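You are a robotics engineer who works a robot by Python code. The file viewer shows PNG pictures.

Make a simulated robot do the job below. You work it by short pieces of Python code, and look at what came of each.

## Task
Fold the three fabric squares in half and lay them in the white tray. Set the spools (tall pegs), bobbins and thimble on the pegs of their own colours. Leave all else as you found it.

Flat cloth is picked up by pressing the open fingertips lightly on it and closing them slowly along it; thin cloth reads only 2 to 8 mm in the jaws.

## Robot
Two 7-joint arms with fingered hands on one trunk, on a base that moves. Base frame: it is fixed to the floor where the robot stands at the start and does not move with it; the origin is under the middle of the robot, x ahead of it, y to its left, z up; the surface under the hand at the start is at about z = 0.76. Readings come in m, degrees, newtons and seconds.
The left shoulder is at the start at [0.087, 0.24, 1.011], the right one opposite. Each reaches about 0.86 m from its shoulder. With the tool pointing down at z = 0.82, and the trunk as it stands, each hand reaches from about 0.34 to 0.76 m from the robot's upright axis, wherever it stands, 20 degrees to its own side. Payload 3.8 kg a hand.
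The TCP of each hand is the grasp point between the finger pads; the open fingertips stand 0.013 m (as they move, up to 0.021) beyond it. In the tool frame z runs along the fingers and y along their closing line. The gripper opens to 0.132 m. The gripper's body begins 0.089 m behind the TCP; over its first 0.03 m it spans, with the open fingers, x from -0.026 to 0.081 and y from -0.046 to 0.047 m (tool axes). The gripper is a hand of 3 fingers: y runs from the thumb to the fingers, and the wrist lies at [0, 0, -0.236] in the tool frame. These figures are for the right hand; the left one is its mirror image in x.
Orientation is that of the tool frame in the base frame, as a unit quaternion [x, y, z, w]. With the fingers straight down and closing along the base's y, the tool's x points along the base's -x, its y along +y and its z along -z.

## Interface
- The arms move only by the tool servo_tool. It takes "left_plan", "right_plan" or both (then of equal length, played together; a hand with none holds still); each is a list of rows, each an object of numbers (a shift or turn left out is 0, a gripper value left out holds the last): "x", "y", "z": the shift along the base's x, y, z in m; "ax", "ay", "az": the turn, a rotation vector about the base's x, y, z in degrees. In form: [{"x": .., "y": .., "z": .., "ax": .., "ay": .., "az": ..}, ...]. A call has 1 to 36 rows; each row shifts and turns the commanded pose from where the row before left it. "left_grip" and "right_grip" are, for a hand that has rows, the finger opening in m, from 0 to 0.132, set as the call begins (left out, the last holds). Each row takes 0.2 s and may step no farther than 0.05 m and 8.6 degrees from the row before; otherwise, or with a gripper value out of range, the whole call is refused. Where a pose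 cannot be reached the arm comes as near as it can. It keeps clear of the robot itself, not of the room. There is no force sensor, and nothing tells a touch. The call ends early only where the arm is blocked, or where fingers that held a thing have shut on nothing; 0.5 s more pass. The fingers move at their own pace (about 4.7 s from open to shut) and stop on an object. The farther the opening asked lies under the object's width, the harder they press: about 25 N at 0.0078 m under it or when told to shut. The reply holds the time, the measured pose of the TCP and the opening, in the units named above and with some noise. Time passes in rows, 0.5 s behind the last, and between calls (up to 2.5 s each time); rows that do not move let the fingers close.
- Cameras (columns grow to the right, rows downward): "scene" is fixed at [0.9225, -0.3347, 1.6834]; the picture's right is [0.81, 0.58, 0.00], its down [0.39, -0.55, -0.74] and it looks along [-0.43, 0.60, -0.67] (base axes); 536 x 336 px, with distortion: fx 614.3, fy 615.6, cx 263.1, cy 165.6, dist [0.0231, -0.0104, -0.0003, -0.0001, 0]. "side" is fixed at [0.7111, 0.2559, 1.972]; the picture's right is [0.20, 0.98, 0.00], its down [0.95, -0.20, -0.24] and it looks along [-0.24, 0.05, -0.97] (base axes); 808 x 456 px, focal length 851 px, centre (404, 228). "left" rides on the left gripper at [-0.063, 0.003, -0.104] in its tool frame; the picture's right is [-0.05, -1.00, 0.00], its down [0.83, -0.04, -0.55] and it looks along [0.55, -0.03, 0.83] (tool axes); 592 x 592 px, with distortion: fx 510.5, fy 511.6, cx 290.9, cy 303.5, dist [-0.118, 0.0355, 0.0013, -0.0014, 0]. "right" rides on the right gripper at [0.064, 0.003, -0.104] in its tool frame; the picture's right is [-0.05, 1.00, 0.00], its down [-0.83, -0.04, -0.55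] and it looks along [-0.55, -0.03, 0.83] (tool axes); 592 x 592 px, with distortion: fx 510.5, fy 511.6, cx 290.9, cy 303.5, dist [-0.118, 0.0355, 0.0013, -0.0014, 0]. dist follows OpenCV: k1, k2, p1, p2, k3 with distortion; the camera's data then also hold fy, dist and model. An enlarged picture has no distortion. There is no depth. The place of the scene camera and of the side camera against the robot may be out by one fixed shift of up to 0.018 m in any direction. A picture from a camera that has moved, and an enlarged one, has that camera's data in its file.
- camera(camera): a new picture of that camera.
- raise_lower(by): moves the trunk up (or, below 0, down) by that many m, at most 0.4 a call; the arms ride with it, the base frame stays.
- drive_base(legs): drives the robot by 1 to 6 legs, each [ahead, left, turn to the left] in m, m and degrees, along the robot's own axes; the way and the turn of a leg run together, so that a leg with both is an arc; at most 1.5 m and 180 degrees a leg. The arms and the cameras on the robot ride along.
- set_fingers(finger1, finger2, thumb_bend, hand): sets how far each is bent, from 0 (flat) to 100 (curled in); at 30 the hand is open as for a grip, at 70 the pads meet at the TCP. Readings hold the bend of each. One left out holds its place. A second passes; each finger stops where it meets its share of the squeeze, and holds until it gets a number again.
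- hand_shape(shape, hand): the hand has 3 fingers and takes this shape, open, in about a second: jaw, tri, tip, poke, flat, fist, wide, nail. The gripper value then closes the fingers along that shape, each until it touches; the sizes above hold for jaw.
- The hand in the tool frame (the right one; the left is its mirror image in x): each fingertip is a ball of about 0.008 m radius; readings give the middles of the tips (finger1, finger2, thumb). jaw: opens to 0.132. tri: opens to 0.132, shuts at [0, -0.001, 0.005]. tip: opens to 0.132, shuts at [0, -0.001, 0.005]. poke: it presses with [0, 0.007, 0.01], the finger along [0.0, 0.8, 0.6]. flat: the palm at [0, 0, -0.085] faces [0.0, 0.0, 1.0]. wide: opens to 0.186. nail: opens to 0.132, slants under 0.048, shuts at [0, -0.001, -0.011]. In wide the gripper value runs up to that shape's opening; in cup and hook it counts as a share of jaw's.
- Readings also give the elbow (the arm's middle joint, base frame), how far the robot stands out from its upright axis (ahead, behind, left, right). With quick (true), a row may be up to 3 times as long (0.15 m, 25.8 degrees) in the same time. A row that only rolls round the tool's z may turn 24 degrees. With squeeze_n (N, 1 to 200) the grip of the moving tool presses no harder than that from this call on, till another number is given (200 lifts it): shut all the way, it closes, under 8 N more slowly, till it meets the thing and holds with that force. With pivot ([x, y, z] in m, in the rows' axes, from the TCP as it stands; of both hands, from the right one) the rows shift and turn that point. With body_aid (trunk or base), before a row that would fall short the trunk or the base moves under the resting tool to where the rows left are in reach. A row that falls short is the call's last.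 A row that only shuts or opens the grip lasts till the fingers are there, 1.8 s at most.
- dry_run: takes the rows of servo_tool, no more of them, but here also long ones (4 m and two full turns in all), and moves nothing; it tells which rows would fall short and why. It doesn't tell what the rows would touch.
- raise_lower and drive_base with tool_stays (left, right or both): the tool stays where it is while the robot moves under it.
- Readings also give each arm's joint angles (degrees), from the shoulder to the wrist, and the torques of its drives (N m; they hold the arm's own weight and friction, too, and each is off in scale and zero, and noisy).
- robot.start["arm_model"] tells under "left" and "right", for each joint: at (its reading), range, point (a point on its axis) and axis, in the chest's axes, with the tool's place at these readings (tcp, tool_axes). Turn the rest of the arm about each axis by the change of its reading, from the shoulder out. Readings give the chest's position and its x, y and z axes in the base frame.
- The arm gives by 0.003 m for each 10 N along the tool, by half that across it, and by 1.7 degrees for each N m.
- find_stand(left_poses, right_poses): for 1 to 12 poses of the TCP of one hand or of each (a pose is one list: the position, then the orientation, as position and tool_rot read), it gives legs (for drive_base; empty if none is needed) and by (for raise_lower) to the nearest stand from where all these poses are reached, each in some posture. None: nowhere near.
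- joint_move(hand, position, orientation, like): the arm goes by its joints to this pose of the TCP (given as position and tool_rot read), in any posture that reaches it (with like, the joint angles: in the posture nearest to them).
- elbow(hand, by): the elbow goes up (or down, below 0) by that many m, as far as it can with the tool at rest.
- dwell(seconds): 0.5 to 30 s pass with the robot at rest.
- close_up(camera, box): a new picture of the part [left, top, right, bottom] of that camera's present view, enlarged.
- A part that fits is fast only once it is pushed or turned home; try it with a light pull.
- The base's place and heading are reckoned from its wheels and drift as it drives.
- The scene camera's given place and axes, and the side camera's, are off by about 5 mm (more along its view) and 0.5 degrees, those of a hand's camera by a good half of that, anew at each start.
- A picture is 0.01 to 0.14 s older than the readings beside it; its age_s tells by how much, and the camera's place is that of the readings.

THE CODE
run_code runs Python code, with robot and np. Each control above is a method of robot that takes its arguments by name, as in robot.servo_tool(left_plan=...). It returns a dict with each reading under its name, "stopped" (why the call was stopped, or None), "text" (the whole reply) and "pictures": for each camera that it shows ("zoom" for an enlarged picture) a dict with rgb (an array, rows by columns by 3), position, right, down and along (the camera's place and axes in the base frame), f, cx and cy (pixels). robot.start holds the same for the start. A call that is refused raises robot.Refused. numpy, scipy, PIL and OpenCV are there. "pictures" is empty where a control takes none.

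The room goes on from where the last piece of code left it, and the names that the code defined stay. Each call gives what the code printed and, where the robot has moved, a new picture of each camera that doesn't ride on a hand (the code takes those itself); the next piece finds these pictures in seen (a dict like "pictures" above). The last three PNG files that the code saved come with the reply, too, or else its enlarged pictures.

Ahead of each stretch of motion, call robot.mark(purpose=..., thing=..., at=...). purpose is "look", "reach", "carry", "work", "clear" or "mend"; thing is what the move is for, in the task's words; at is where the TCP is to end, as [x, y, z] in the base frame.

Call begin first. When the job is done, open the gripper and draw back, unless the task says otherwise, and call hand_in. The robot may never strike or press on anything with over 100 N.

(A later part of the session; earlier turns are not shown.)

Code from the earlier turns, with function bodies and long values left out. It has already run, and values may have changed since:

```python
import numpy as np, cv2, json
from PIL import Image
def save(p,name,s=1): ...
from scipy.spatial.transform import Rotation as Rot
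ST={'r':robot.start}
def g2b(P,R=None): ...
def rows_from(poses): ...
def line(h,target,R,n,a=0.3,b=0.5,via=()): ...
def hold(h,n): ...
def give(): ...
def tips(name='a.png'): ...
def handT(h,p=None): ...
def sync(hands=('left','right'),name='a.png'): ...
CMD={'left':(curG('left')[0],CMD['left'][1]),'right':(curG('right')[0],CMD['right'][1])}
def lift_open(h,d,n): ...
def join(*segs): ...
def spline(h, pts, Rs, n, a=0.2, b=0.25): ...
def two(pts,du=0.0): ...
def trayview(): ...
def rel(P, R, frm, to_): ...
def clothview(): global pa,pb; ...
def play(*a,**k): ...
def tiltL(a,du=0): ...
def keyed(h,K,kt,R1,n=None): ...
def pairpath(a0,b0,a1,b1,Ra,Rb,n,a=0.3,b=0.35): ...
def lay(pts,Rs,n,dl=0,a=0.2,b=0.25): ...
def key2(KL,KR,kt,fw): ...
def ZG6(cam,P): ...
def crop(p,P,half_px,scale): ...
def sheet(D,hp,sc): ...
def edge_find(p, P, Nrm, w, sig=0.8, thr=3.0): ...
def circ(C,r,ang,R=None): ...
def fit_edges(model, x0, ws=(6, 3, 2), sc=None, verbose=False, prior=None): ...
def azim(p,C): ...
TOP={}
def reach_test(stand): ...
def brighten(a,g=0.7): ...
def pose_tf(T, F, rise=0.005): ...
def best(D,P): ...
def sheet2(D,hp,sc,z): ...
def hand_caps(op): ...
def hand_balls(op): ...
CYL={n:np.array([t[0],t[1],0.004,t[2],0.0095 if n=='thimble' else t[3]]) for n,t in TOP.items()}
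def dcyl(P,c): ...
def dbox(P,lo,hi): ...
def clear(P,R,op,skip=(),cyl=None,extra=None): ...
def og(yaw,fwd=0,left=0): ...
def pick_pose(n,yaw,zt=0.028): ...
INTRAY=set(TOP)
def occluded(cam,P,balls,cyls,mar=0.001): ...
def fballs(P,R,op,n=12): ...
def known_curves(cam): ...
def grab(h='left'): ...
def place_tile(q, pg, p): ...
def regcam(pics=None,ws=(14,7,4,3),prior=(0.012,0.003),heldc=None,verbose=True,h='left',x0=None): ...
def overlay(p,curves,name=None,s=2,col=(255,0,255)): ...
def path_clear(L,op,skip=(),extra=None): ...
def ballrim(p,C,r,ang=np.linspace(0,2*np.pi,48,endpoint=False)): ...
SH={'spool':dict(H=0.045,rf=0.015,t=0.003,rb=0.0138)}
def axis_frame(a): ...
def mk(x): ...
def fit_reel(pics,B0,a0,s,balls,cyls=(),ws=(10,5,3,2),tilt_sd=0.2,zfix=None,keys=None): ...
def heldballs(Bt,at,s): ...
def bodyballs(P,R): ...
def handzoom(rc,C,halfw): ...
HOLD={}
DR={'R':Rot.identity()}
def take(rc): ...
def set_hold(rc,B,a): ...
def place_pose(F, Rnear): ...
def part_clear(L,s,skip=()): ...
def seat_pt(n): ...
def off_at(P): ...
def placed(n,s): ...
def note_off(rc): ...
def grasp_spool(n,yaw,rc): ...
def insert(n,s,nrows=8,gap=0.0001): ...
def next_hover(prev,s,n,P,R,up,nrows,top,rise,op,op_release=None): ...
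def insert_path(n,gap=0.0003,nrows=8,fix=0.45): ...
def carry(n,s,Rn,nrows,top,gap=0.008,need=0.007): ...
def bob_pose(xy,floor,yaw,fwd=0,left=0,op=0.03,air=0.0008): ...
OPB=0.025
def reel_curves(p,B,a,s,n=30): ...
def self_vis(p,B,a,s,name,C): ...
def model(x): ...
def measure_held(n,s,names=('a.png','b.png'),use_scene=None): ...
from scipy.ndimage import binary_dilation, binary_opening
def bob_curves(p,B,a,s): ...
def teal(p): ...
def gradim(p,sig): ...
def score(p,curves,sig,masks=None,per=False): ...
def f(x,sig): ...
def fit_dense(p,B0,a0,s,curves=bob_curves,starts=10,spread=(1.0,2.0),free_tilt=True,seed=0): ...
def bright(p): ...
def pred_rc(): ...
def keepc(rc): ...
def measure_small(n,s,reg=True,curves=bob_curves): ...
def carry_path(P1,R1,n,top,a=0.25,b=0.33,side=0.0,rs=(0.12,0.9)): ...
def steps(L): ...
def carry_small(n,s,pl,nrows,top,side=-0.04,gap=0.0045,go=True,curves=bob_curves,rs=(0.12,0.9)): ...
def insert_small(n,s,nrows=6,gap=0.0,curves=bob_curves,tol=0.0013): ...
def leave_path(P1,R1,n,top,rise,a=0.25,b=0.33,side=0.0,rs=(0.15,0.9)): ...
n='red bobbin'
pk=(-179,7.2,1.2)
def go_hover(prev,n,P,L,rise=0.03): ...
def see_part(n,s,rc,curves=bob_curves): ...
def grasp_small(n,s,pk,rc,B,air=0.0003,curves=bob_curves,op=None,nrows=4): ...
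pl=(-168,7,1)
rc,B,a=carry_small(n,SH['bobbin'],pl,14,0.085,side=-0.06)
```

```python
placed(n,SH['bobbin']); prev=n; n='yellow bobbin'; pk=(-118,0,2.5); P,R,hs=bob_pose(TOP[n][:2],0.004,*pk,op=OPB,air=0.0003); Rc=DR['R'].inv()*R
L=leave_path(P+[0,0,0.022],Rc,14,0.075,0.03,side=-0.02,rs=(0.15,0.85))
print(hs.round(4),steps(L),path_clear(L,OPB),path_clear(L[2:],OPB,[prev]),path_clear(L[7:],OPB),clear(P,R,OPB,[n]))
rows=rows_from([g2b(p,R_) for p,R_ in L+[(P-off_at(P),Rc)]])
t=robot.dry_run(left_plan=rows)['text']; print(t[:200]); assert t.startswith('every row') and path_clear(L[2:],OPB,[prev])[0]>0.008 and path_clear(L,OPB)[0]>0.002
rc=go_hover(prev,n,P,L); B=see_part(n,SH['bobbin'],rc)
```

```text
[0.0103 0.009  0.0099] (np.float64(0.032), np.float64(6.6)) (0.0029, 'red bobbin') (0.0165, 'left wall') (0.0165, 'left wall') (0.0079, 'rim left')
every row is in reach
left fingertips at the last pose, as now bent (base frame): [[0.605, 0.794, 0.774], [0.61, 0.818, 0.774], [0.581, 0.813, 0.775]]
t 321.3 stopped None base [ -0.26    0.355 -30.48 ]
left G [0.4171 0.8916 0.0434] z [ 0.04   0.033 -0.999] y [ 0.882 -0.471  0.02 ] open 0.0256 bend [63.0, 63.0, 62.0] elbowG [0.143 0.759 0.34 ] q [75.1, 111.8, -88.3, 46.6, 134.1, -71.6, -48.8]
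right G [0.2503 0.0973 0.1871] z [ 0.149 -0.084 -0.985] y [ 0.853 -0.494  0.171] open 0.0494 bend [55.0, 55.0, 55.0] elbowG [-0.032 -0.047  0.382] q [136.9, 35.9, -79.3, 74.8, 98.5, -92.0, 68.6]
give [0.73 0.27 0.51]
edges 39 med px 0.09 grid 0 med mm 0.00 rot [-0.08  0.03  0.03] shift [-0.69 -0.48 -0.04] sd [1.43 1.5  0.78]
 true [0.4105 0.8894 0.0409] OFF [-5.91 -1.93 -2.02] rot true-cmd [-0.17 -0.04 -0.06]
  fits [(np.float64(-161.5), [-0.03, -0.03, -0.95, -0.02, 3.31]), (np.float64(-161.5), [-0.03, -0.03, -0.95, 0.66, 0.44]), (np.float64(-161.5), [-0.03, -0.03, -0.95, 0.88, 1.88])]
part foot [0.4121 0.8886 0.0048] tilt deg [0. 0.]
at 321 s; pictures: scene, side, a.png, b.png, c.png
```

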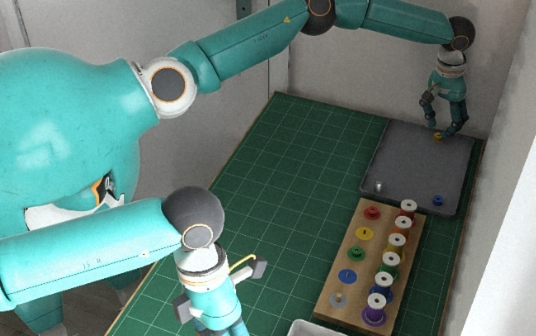

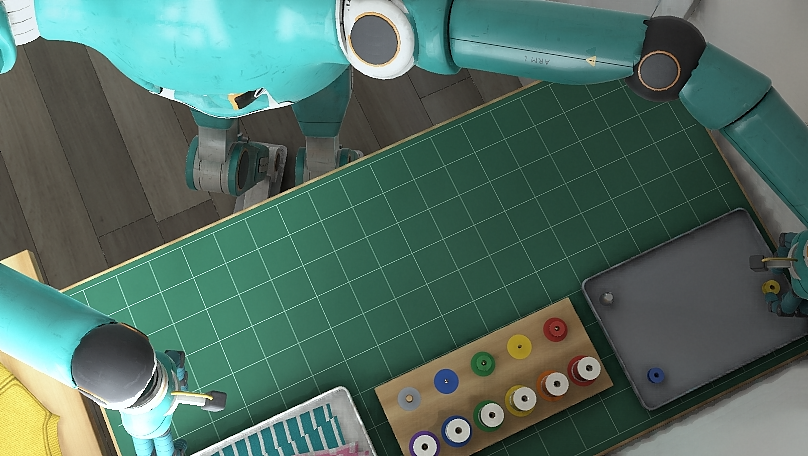

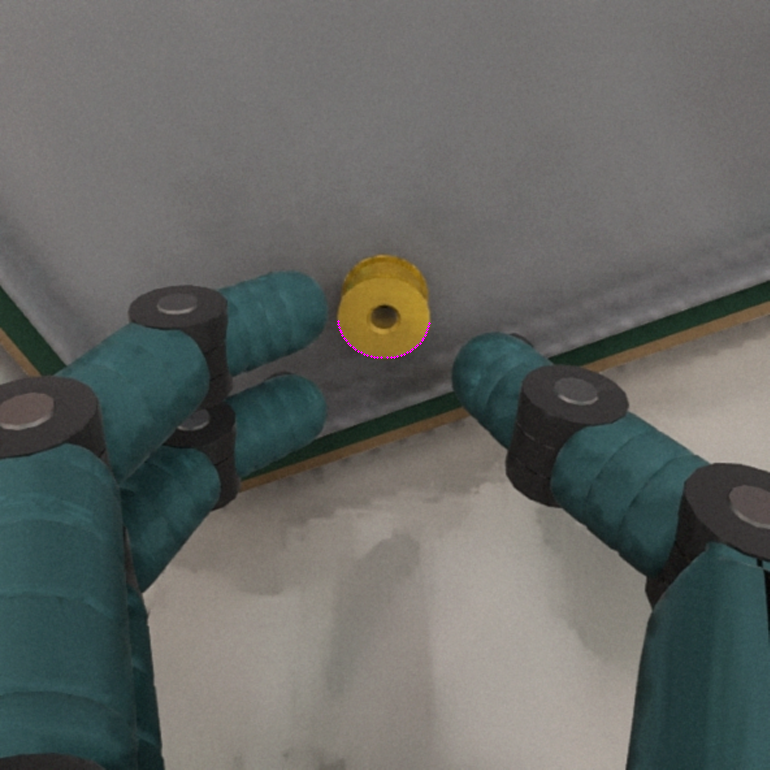

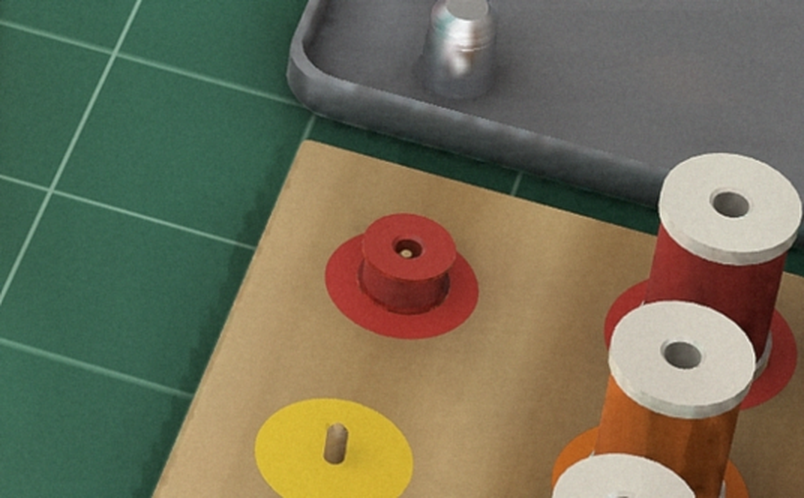

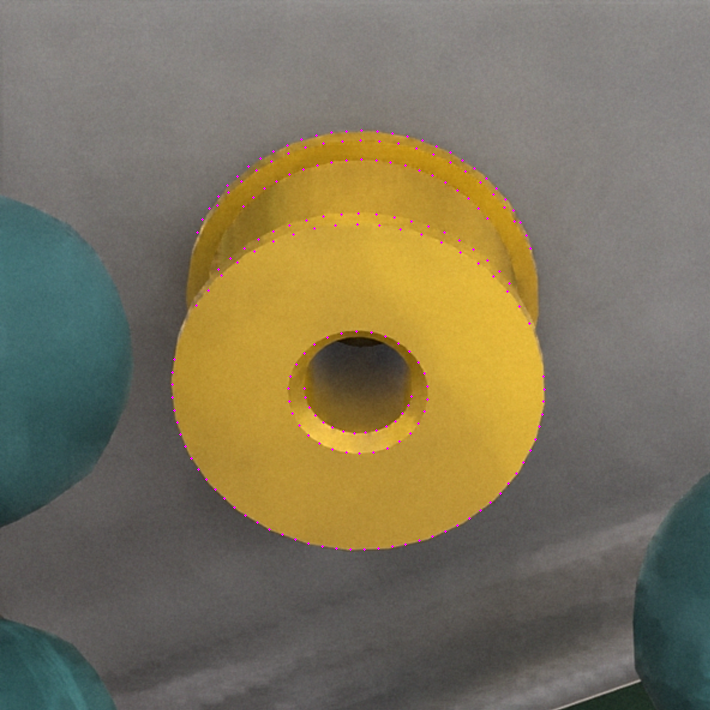

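```python
rc,B,a=grasp_small(n,SH['bobbin'],pk,rc,B-[0,0,0.0002],air=0.0002)
assert 0.010<ST['r']['left_opening']<0.018 and a[2]>0.998
pl=(-158,1.5,2)
rc,B,a=carry_small(n,SH['bobbin'],pl,15,0.085,side=-0.06,rs=(0.2,0.85))
_=overlay(rc['g'],[o[1] for o in rc['obs']],'c.png',s=1.3)
```

```text
clear (0.0086, 'rim left') (0.0038, 'yellow bobbin') [0.0102 0.0089 0.0098]
give [ 0.11 -0.65  0.77] 0.0256
open 0.0126 [[-0.0129, 0.0119, 0.0051], [0.0119, 0.014, 0.0047], [-0.0001, -0.0148, 0.0041]]
  fits [(np.float64(-134.7), [-0.05, 0.25, -0.75, 1.16, -1.38]), (np.float64(-134.7), [-0.05, 0.25, -0.76, 1.16, -1.38]), (np.float64(-134.7), [-0.05, 0.25, -0.75, 1.17, -1.38])]
part foot [0.411  0.8878 0.0055] tilt deg [ 1.17 -1.38]
in tool [-0.0005  0.0013  0.0137] [ 0.0349  0.049  -0.9982] slip mm [-0.06 -0.28 -0.78] | foot - seat mm [ 74.47 361.27 -14.66]
clear (0.0127, 'rim left') (0.0165, 'yellow spool') (0.013, 'board') step (np.float64(0.036), np.float64(5.2))
t 327.3 stopped None base [ -0.26    0.355 -30.48 ]
left G [0.3435 0.5293 0.049 ] z [ 0.051 -0.034 -0.998] y [ 0.371 -0.927  0.051] open 0.0118 bend [67.0, 67.0, 66.0] elbowG [0.14  0.754 0.36 ] q [79.3, 113.3, -58.6, 113.1, 102.7, -70.7, -13.5]
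right G [0.2503 0.0974 0.1871] z [ 0.149 -0.084 -0.985] y [ 0.853 -0.494  0.171] open 0.0494 bend [55.0, 55.0, 55.0] elbowG [-0.032 -0.047  0.382] q [136.9, 35.9, -79.3, 74.8, 98.5, -91.9, 68.6]
edges 205 med px 0.15 grid 12 med mm 0.07 rot [-0.58  0.07  0.16] shift [0.51 0.64 0.71] sd [0.08 0.09 0.06]
 true [0.3365 0.5278 0.0486] OFF [-6.53 -1.82 -0.  ] rot true-cmd [-0.86  0.03 -0.12]
  fits [(np.float64(-120.0), [-0.19, -0.14, 0.12, -1.26, -0.09]), (np.float64(-120.0), [-0.19, -0.14, 0.12, -1.26, -0.09]), (np.float64(-120.0), [-0.19, -0.14, 0.12, -1.26, -0.09])]
part foot [0.3375 0.5256 0.0349] tilt deg [-1.19  0.6 ]
in tool [-0.0004  0.0016  0.0138] [ 0.014   0.0422 -0.999 ] slip mm [0.2  0.27 0.19] | foot - seat mm [ 0.99 -0.92 14.7 ]
at 327 s; pictures: scene, side, a.png, b.png, c.png
```

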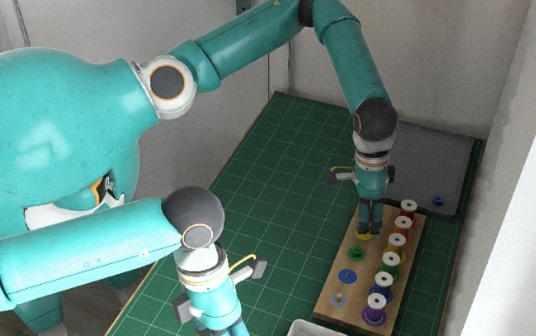

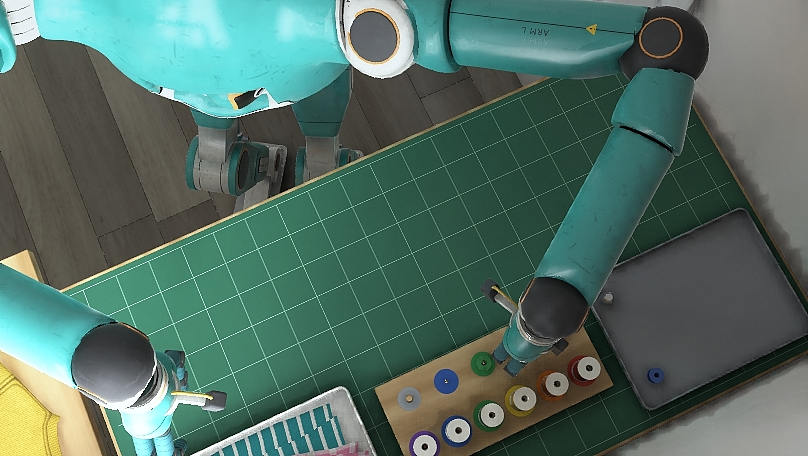

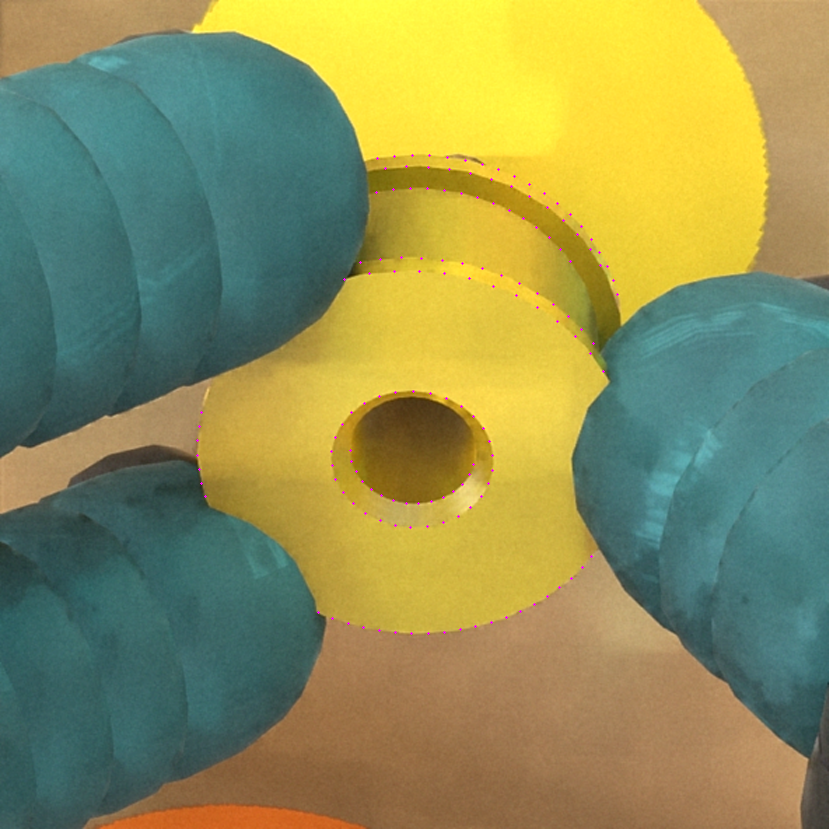

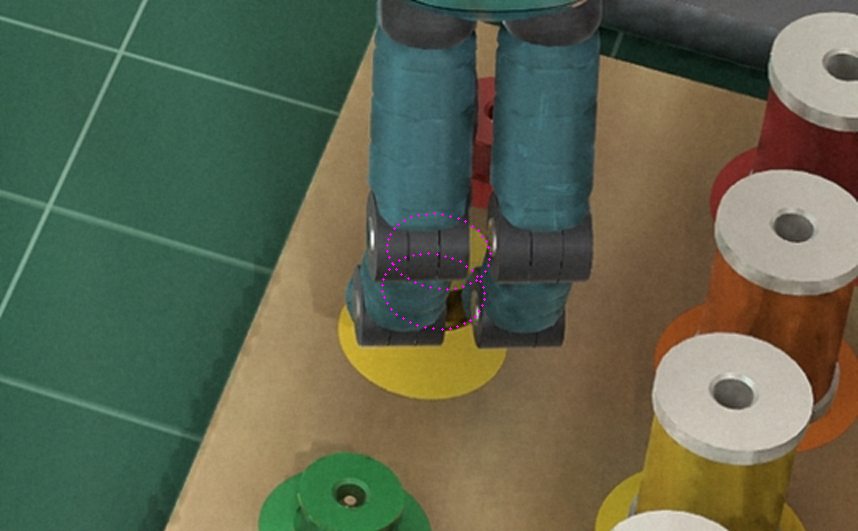

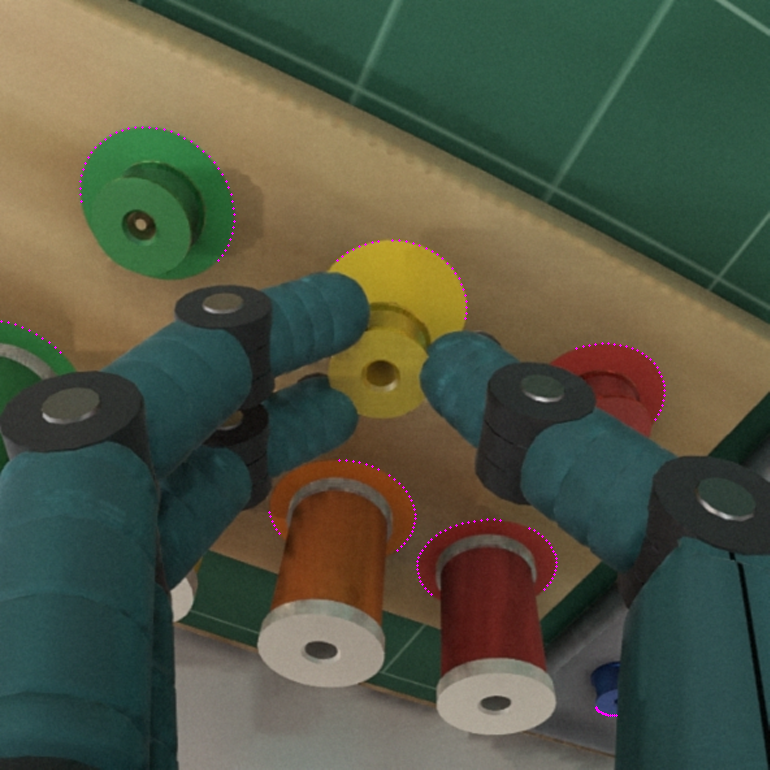

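```python
BIAS=np.array([0,-0.0004,0])
ok=insert_small(n,SH['bobbin'],nrows=7,gap=0.0)
Image.open('a.png').save('d.png')
assert ok
placed(n,SH['bobbin']); prev=n; n='blue bobbin'; pk=(-88,0,0); P,R,hs=bob_pose(TOP[n][:2],0.004,*pk,op=OPB,air=0.0003); Rc=DR['R'].inv()*R
L=leave_path(P+[0,0,0.022],Rc,14,0.10,0.035,side=-0.02,rs=(0.2,0.92))
print(hs.round(4),steps(L),path_clear(L,OPB),path_clear(L[2:],OPB,[prev]),path_clear(L[5:],OPB),clear(P,R,OPB,[n]))
rows=rows_from([g2b(p,R_) for p,R_ in L+[(P-off_at(P),Rc)]])
t=robot.dry_run(left_plan=rows)['text']; print(t[:200])
```

```text
give [ 0.15 -0.05  1.43]
edges 187 med px 0.19 grid 13 med mm 0.09 rot [-0.59  0.08  0.07] shift [ 0.13  1.26 -0.63] sd [0.09 0.13 0.07]
 true [0.3359 0.5284 0.0344] OFF [-6.44 -1.62  0.41] rot true-cmd [-0.87  0.05 -0.12]
  fits [(np.float64(-125.0), [0.06, 0.14, -0.08, 0.63, 0.65]), (np.float64(-125.0), [0.06, 0.14, -0.08, 0.63, 0.65]), (np.float64(-125.0), [0.06, 0.14, -0.08, 0.63, 0.65])]
part foot [0.3365 0.5262 0.0208] tilt deg [0.65 0.66]
in tool [-0.0005  0.0016  0.0137] [ 0.0285  0.0358 -0.999 ] slip mm [-0.1   0.01 -0.14] | foot - seat mm [-0.01 -0.25  0.56]
seated True
[0.0093 0.0094 0.0094] (np.float64(0.024), np.float64(8.8)) (0.0025, 'board') (0.0149, 'back wall') (0.0149, 'back wall') (0.0038, 'rim far')
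every row is in reach
left fingertips at the last pose, as now bent (base frame): [[0.697, 0.607, 0.773], [0.691, 0.63, 0.774], [0.668, 0.611, 0.773]]
at 329 s; pictures: scene, side, a.png, b.png, d.png
```

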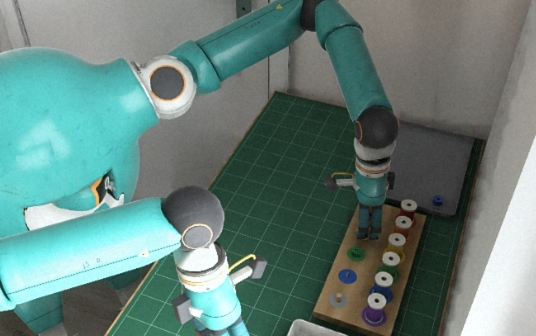

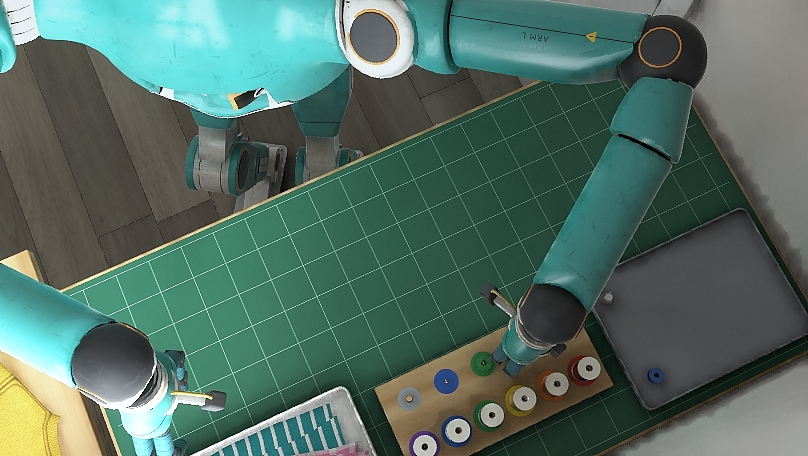

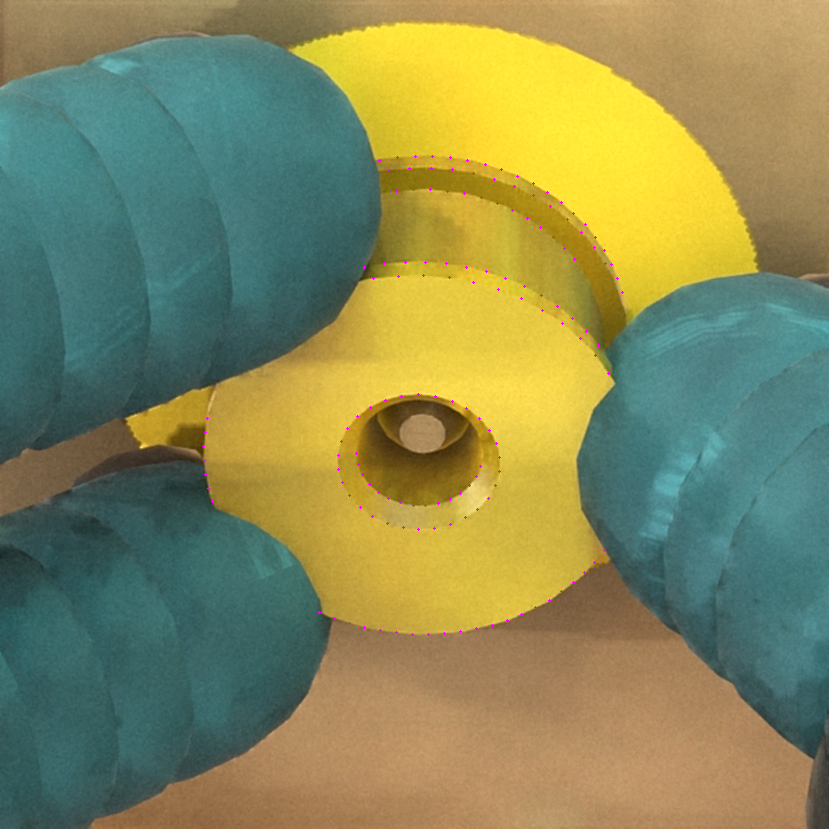

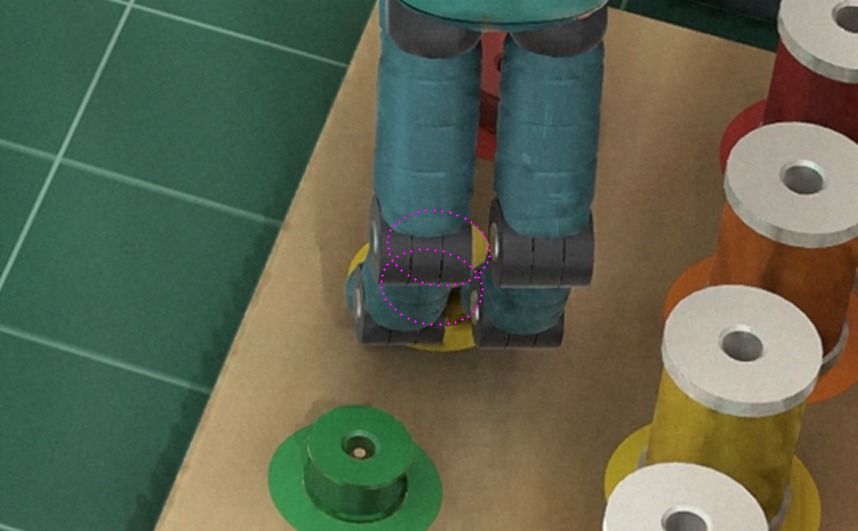

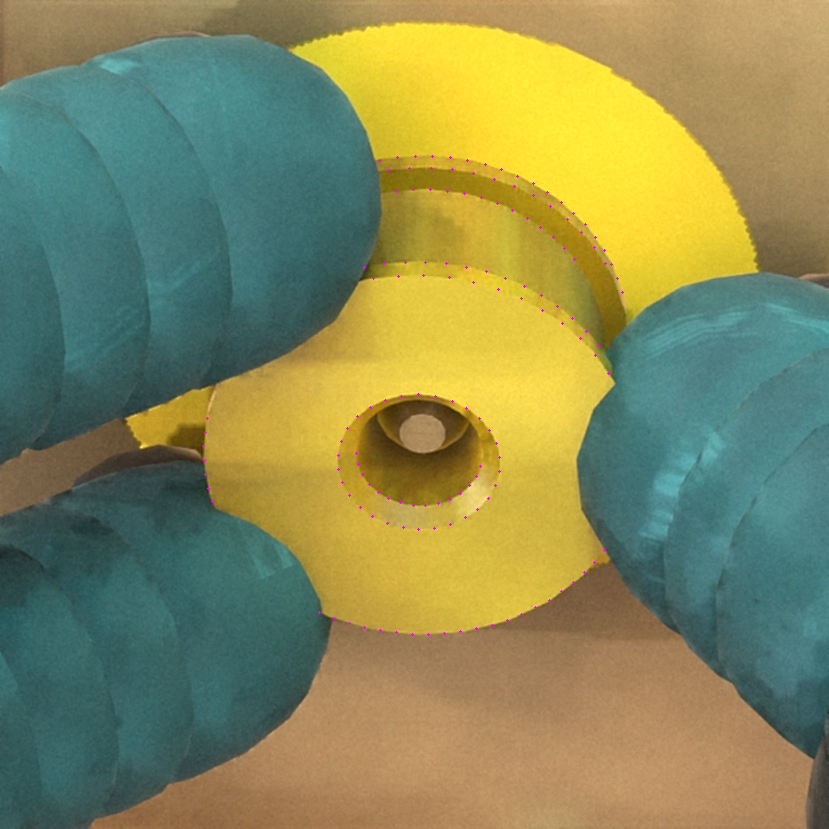

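```python
L=leave_path(P+[0,0,0.022],Rc,15,0.10,0.035,side=-0.02,rs=(0.19,0.92)); print(steps(L),path_clear(L[2:],OPB,[prev])); assert steps(L)[1]<8.5
rc=go_hover(prev,n,P,L); B=see_part(n,SH['bobbin'],rc)
```

```text
(np.float64(0.022), np.float64(8.1)) (0.0149, 'back wall')
t 334.0 stopped None base [ -0.26    0.355 -30.48 ]
left G [0.4552 0.6828 0.0417] z [ 0.048  0.021 -0.999] y [0.998 0.031 0.048] open 0.0246 bend [62.0, 63.0, 63.0] elbowG [0.159 0.746 0.336] q [72.3, 108.1, -59.0, 74.9, 108.1, -74.7, 21.3]
right G [0.2505 0.0973 0.187 ] z [ 0.149 -0.084 -0.985] y [ 0.853 -0.494  0.171] open 0.0494 bend [55.0, 55.0, 55.0] elbowG [-0.032 -0.047  0.382] q [136.9, 35.9, -79.3, 74.8, 98.5, -92.0, 68.6]
give [ 0.14 -0.    0.2 ]
edges 47 med px 0.10 grid 0 med mm 0.00 rot [-0.17  0.01  0.07] shift [-0.72  0.06  0.08] sd [1.29 1.4  0.68]
 true [0.4481 0.6808 0.04  ] OFF [-6.93 -1.99 -1.45] rot true-cmd [ 0.07 -0.27 -0.24]
  fits [(np.float64(-146.6), [0.01, -0.03, -0.4, 0.04, 1.31]), (np.float64(-146.6), [0.01, -0.03, -0.4, -0.18, 1.44]), (np.float64(-146.6), [0.01, -0.03, -0.4, -0.23, 0.08])]
part foot [0.4507 0.6809 0.0043] tilt deg [0. 0.]
at 334 s; pictures: scene, side, a.png, b.png, c.png
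```

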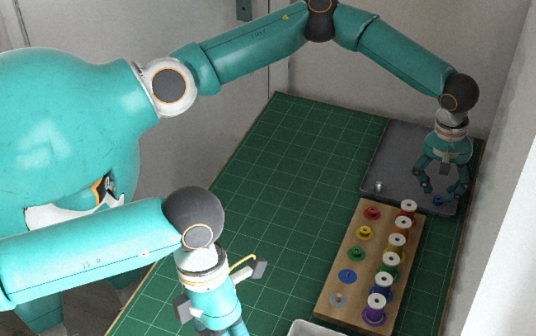

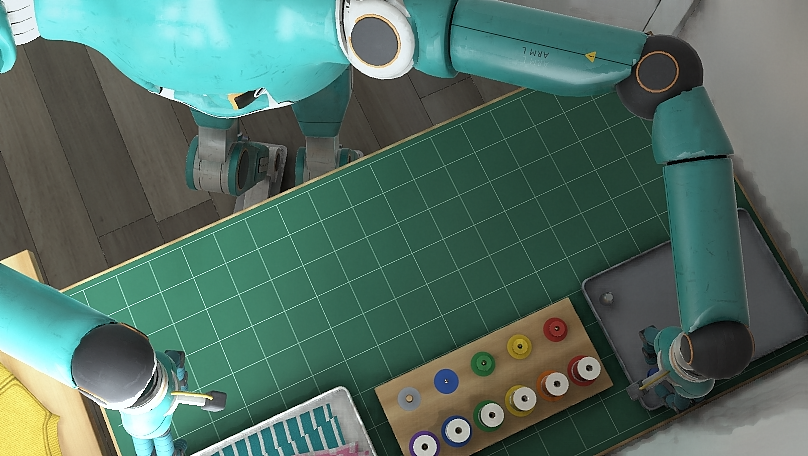

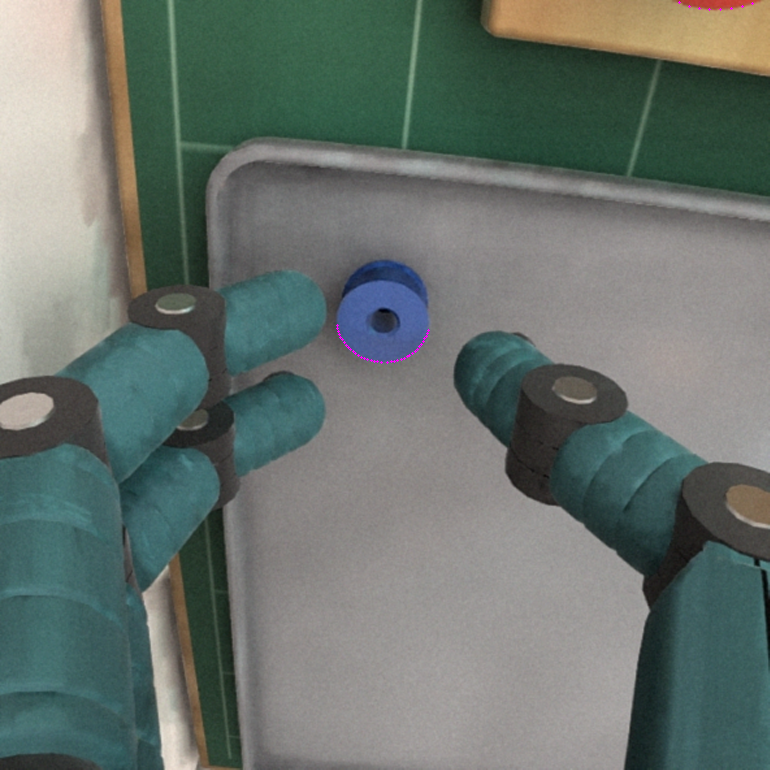

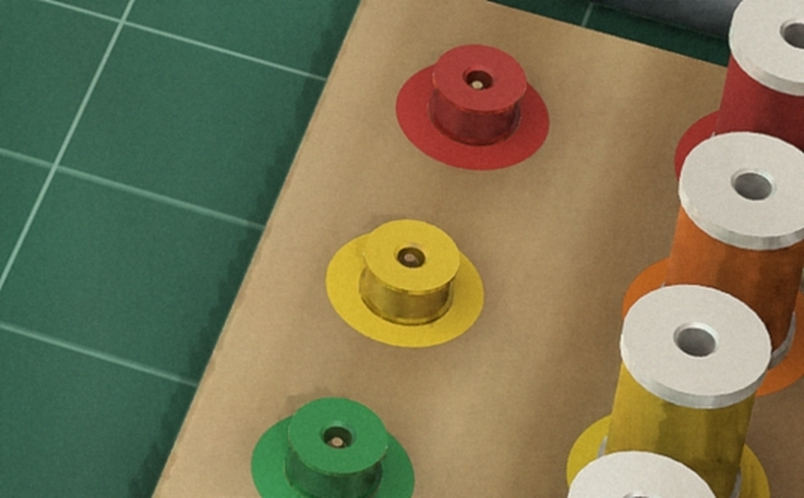

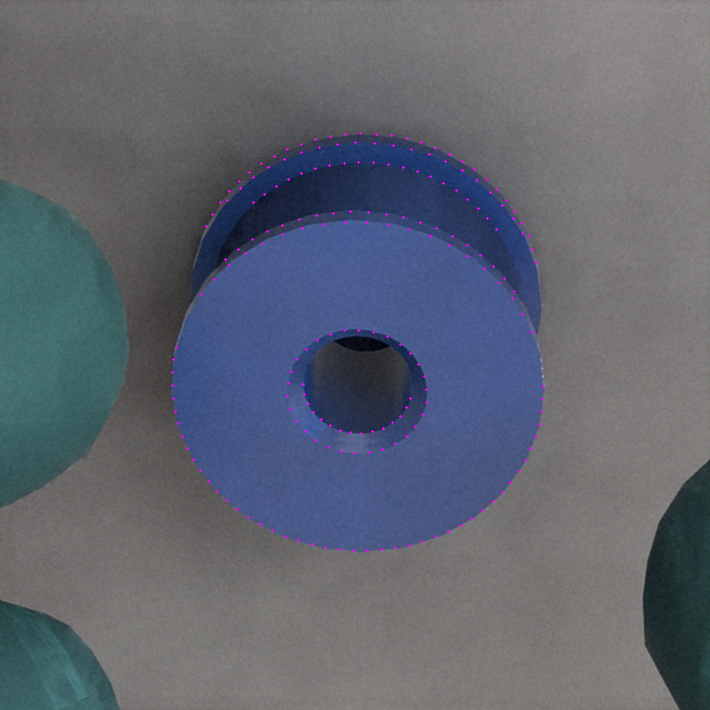

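```python
HUE=[140,203]
def teal(p):
    if '_teal' not in p:
        h=cv2.cvtColor(cv2.GaussianBlur(p['rgb'],(0,0),1.5),cv2.COLOR_RGB2HSV).astype(float); m=(h[...,0]*2>HUE[0])&(h[...,0]*2<HUE[1])&(h[...,1]>60)
        p['_teal']=binary_dilation(binary_opening(m,iterations=4),iterations=6)
    return p['_teal']
rc,B,a=grasp_small(n,SH['bobbin'],pk,rc,B,air=0.0005)
DR['R']=Rot.from_rotvec(np.radians([-0.7,-0.1,0]))
pl=(-30,0,0)
L=carry_small(n,SH['bobbin'],pl,16,0.105,side=-0.04,go=False,rs=(0.2,0.85))
print(np.array([p for p,_ in L]).round(3))
P2,R2=place_pose(seat_pt(n),og(*pl)); print(clear(P2,R2,OPB,['board','peg '+n]))
```

```text
clear (0.004, 'rim far') (0.0038, 'blue bobbin') [0.0095 0.0096 0.0096]
give [ 0.38 -0.18  1.34] 0.0246
open 0.0127 [[-0.0116, 0.0131, 0.005], [0.0122, 0.0126, 0.0055], [-0.0001, -0.0148, 0.0046]]
  fits [(np.float64(-113.8), [-0.45, -0.17, -0.53, 0.86, -1.5]), (np.float64(-113.8), [-0.45, -0.17, -0.53, 0.86, -1.5]), (np.float64(-113.8), [-0.45, -0.17, -0.53, 0.86, -1.5])]
part foot [0.451  0.6806 0.005 ] tilt deg [ 0.86 -1.5 ]
in tool [-0.0003  0.0016  0.0139] [-0.0105  0.0621 -0.998 ] slip mm [-0.09  0.31 -0.36] | foot - seat mm [114.42 266.25 -15.16]
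clear (0.0096, 'rim far') (0.0171, 'green spool') (0.0143, 'board') step (np.float64(0.03), np.float64(7.1))
left 16 max step 0.0301 7.05
every row is in reach
left fingertips at the last pose, as now bent (base frame): [[0.651, 0.336, 0.804], [0.627, 0.343, 0.804], [0.631, 0.313, 0.803]]
[[0.456 0.683 0.02 ]
 [0.456 0.683 0.026]
 [0.455 0.682 0.042]
 [0.452 0.677 0.066]
 [0.441 0.66  0.087]
 [0.428 0.636 0.098]
 [0.414 0.61  0.105]
 [0.401 0.583 0.108]
 [0.388 0.556 0.11 ]
 [0.376 0.528 0.11 ]
 [0.365 0.5   0.109]
 [0.356 0.472 0.105]
 [0.347 0.445 0.098]
 [0.343 0.423 0.085]
 [0.342 0.415 0.067]
 [0.342 0.414 0.054]
 [0.342 0.414 0.049]]
(0.0096, 'green bobbin')
at 336 s; pictures: scene, side, a.png, b.png
```

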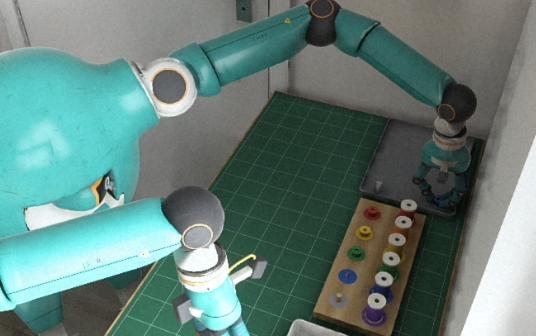

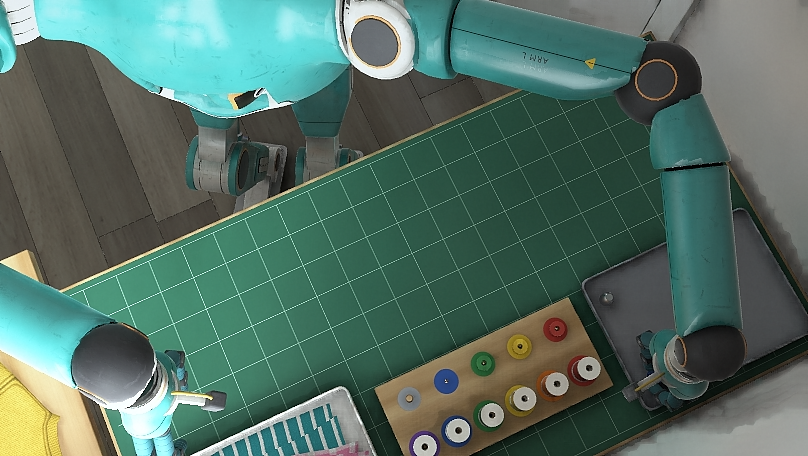

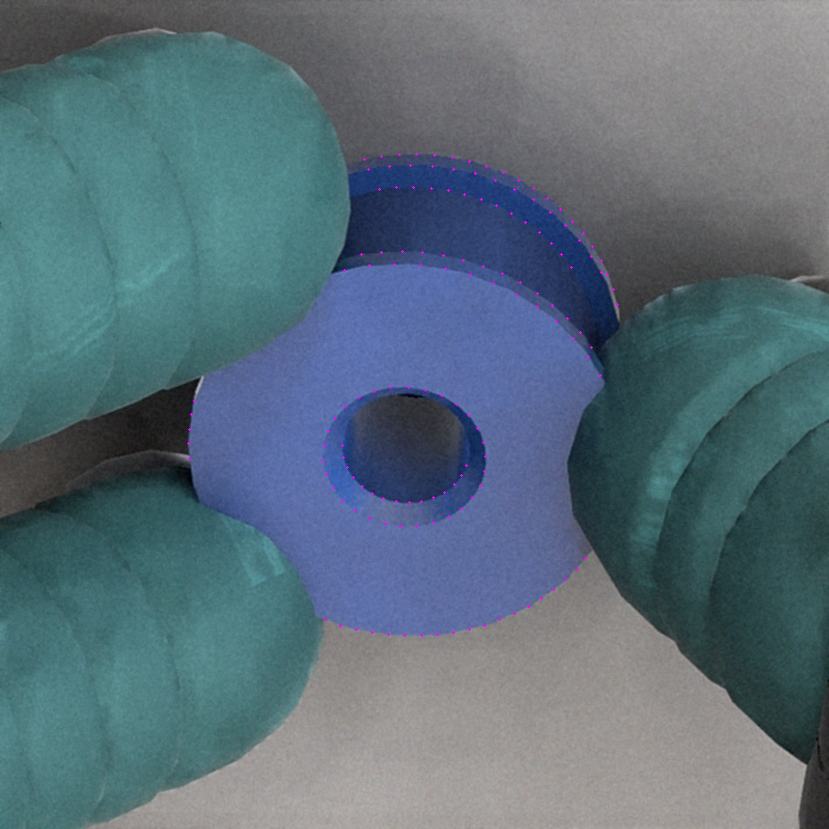

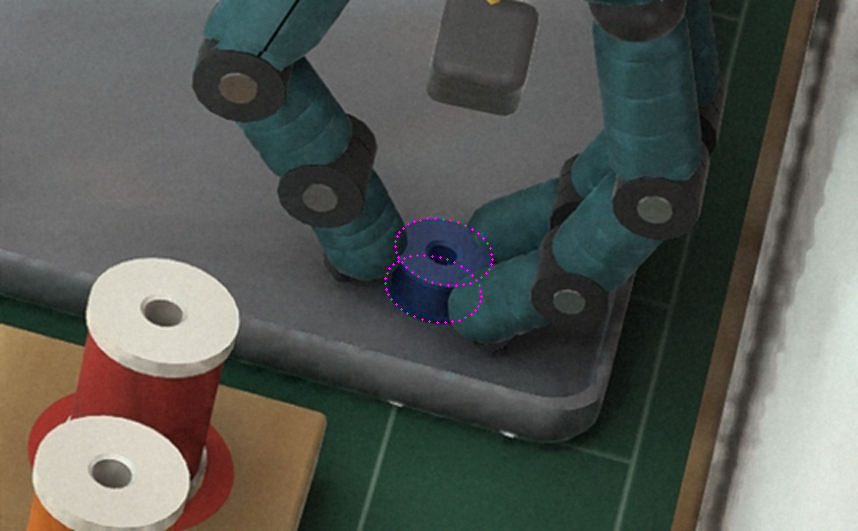

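```python
rc,B,a=carry_small(n,SH['bobbin'],pl,16,0.105,side=-0.04,rs=(0.2,0.85))
_=overlay(rc['g'],[o[1] for o in rc['obs']],'c.png',s=1.3)
```

```text
clear (0.0096, 'rim far') (0.0171, 'green spool') (0.0143, 'board') step (np.float64(0.03), np.float64(7.1))
t 340.2 stopped None base [ -0.26    0.355 -30.48 ]
left G [0.3418 0.4132 0.0494] z [ 0.037  0.06  -0.997] y [0.499 0.864 0.071] open 0.013 bend [67.0, 67.0, 66.0] elbowG [0.223 0.677 0.289] q [89.4, 88.8, -54.5, 109.1, 91.2, -91.7, 134.1]
right G [0.2504 0.0973 0.187 ] z [ 0.149 -0.084 -0.985] y [ 0.853 -0.494  0.171] open 0.0494 bend [55.0, 55.0, 55.0] elbowG [-0.032 -0.047  0.382] q [136.9, 35.9, -79.3, 74.8, 98.5, -91.9, 68.6]
edges 156 med px 0.24 grid 480 med mm 0.02 rot [-0.53 -0.11 -0.22] shift [-1.43  0.36  0.13] sd [0.02 0.03 0.05]
 true [0.3337 0.4115 0.0483] OFF [-8.12 -2.23 -1.09] rot true-cmd [-0.53 -0.04 -0.25]
  fits [(np.float64(-136.9), [-0.18, -0.06, 0.18, -1.42, 0.6]), (np.float64(-136.9), [-0.18, -0.06, 0.19, -1.42, 0.61]), (np.float64(-136.9), [-0.18, -0.06, 0.18, -1.42, 0.6])]
part foot [0.3357 0.4135 0.0343] tilt deg [-1.36  0.44]
in tool [-0.0006  0.0018  0.0141] [ 0.0162  0.0586 -0.9981] slip mm [-0.26  0.21  0.19] | foot - seat mm [-0.83 -0.87 14.14]
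at 340 s; pictures: scene, side, a.png, b.png, c.png
```

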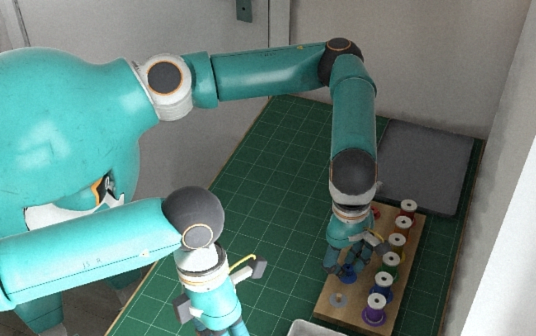

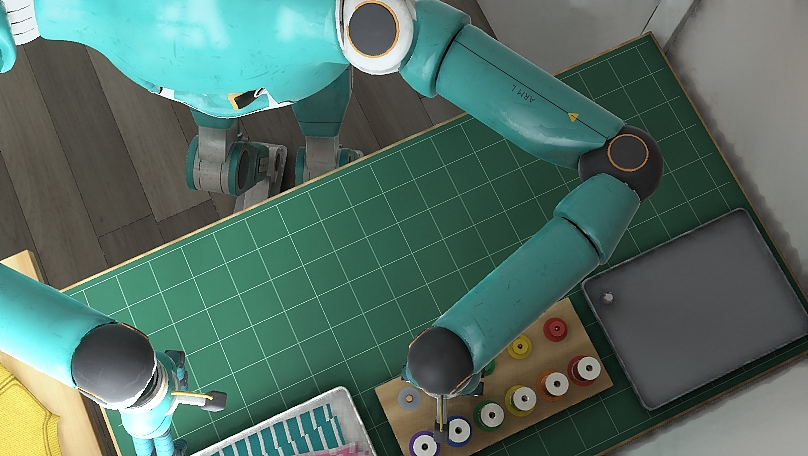

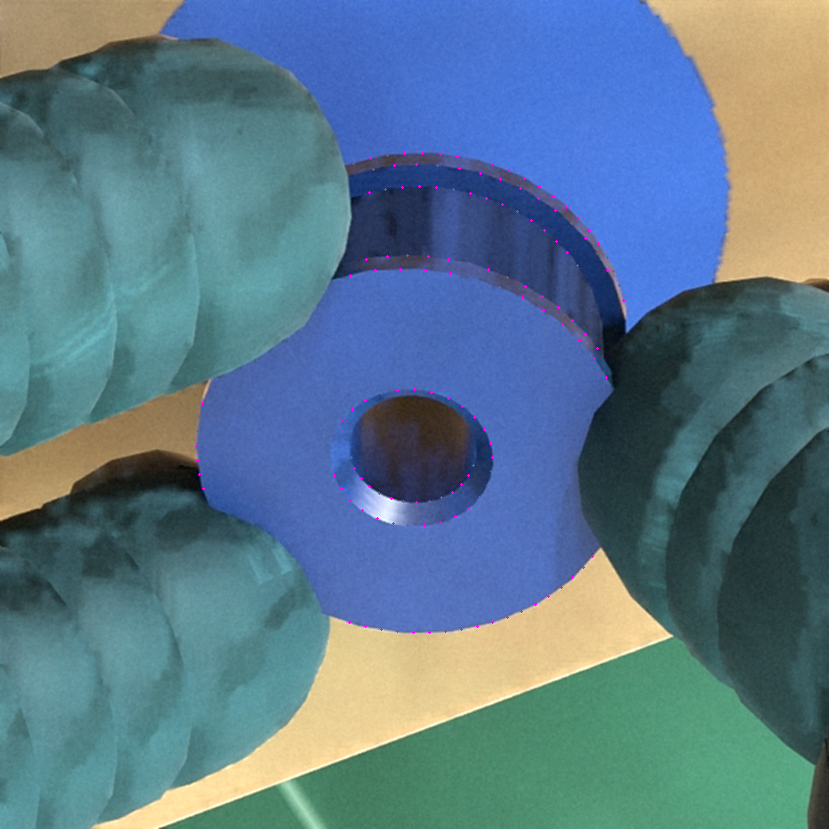

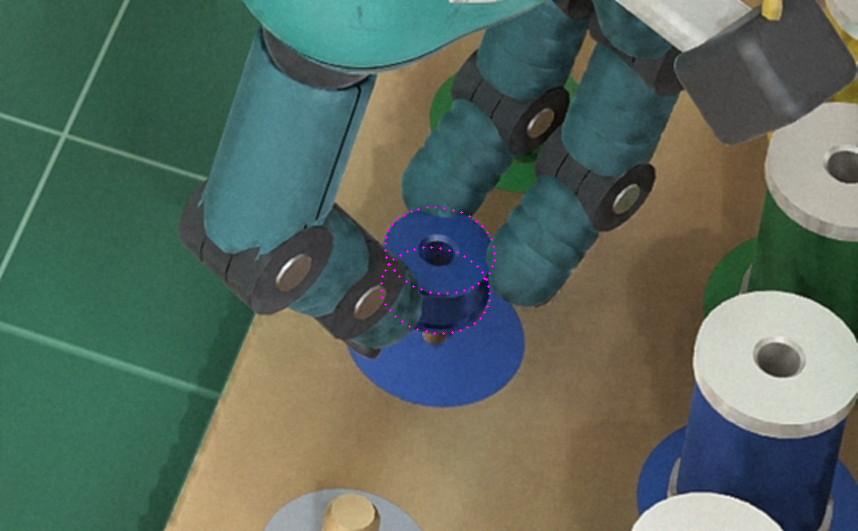

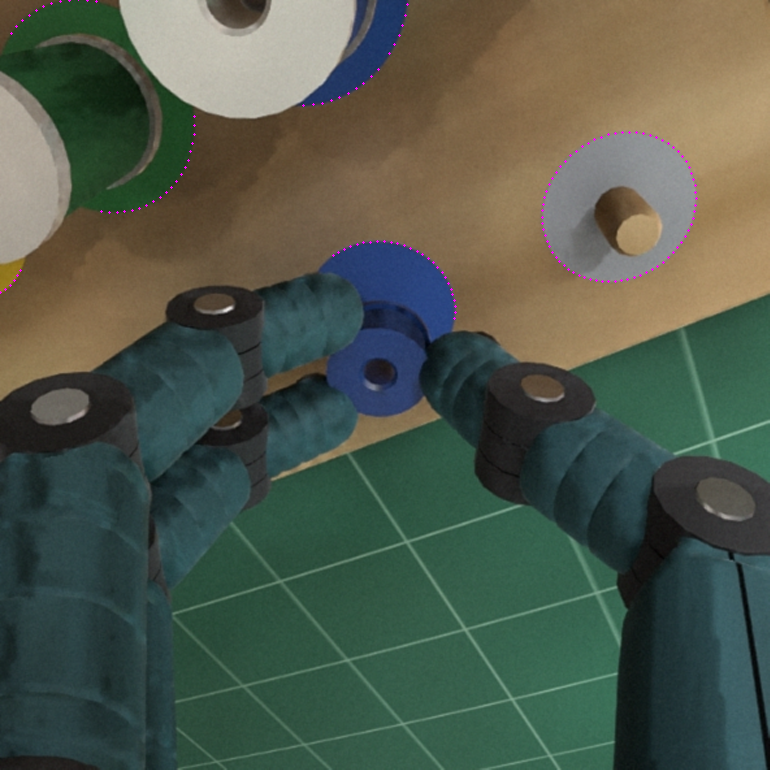

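```python
BIAS=np.array([0.0002,-0.0002,0])
ok=insert_small(n,SH['bobbin'],nrows=7,gap=0.0)
save(ZG6('side',TOP['thimble'][:3]),'c.png',1.5)
```

```text
give [-0.08 -1.04  0.25]
edges 132 med px 0.23 grid 423 med mm 0.03 rot [-0.58 -0.01  0.15] shift [0.34 1.74 1.58] sd [0.02 0.03 0.04]
 true [0.3353 0.4115 0.0356] OFF [-7.93 -2.77  0.35] rot true-cmd [-0.49 -0.28  0.26]
  fits [(np.float64(-135.9), [-0.0, 0.0, -0.11, 0.07, 0.0]), (np.float64(-135.9), [-0.0, 0.0, -0.11, 0.07, 0.0]), (np.float64(-135.9), [-0.0, 0.0, -0.11, 0.07, 0.0])]
part foot [0.337  0.4136 0.0218] tilt deg [-0.17 -0.04]
in tool [-0.0006  0.0018  0.014 ] [ 0.0152  0.0592 -0.9981] slip mm [-0.04 -0.   -0.1 ] | foot - seat mm [ 0.46 -0.75  1.55]
seated False
at 342 s; pictures: scene, side, a.png, b.png, c.png
```

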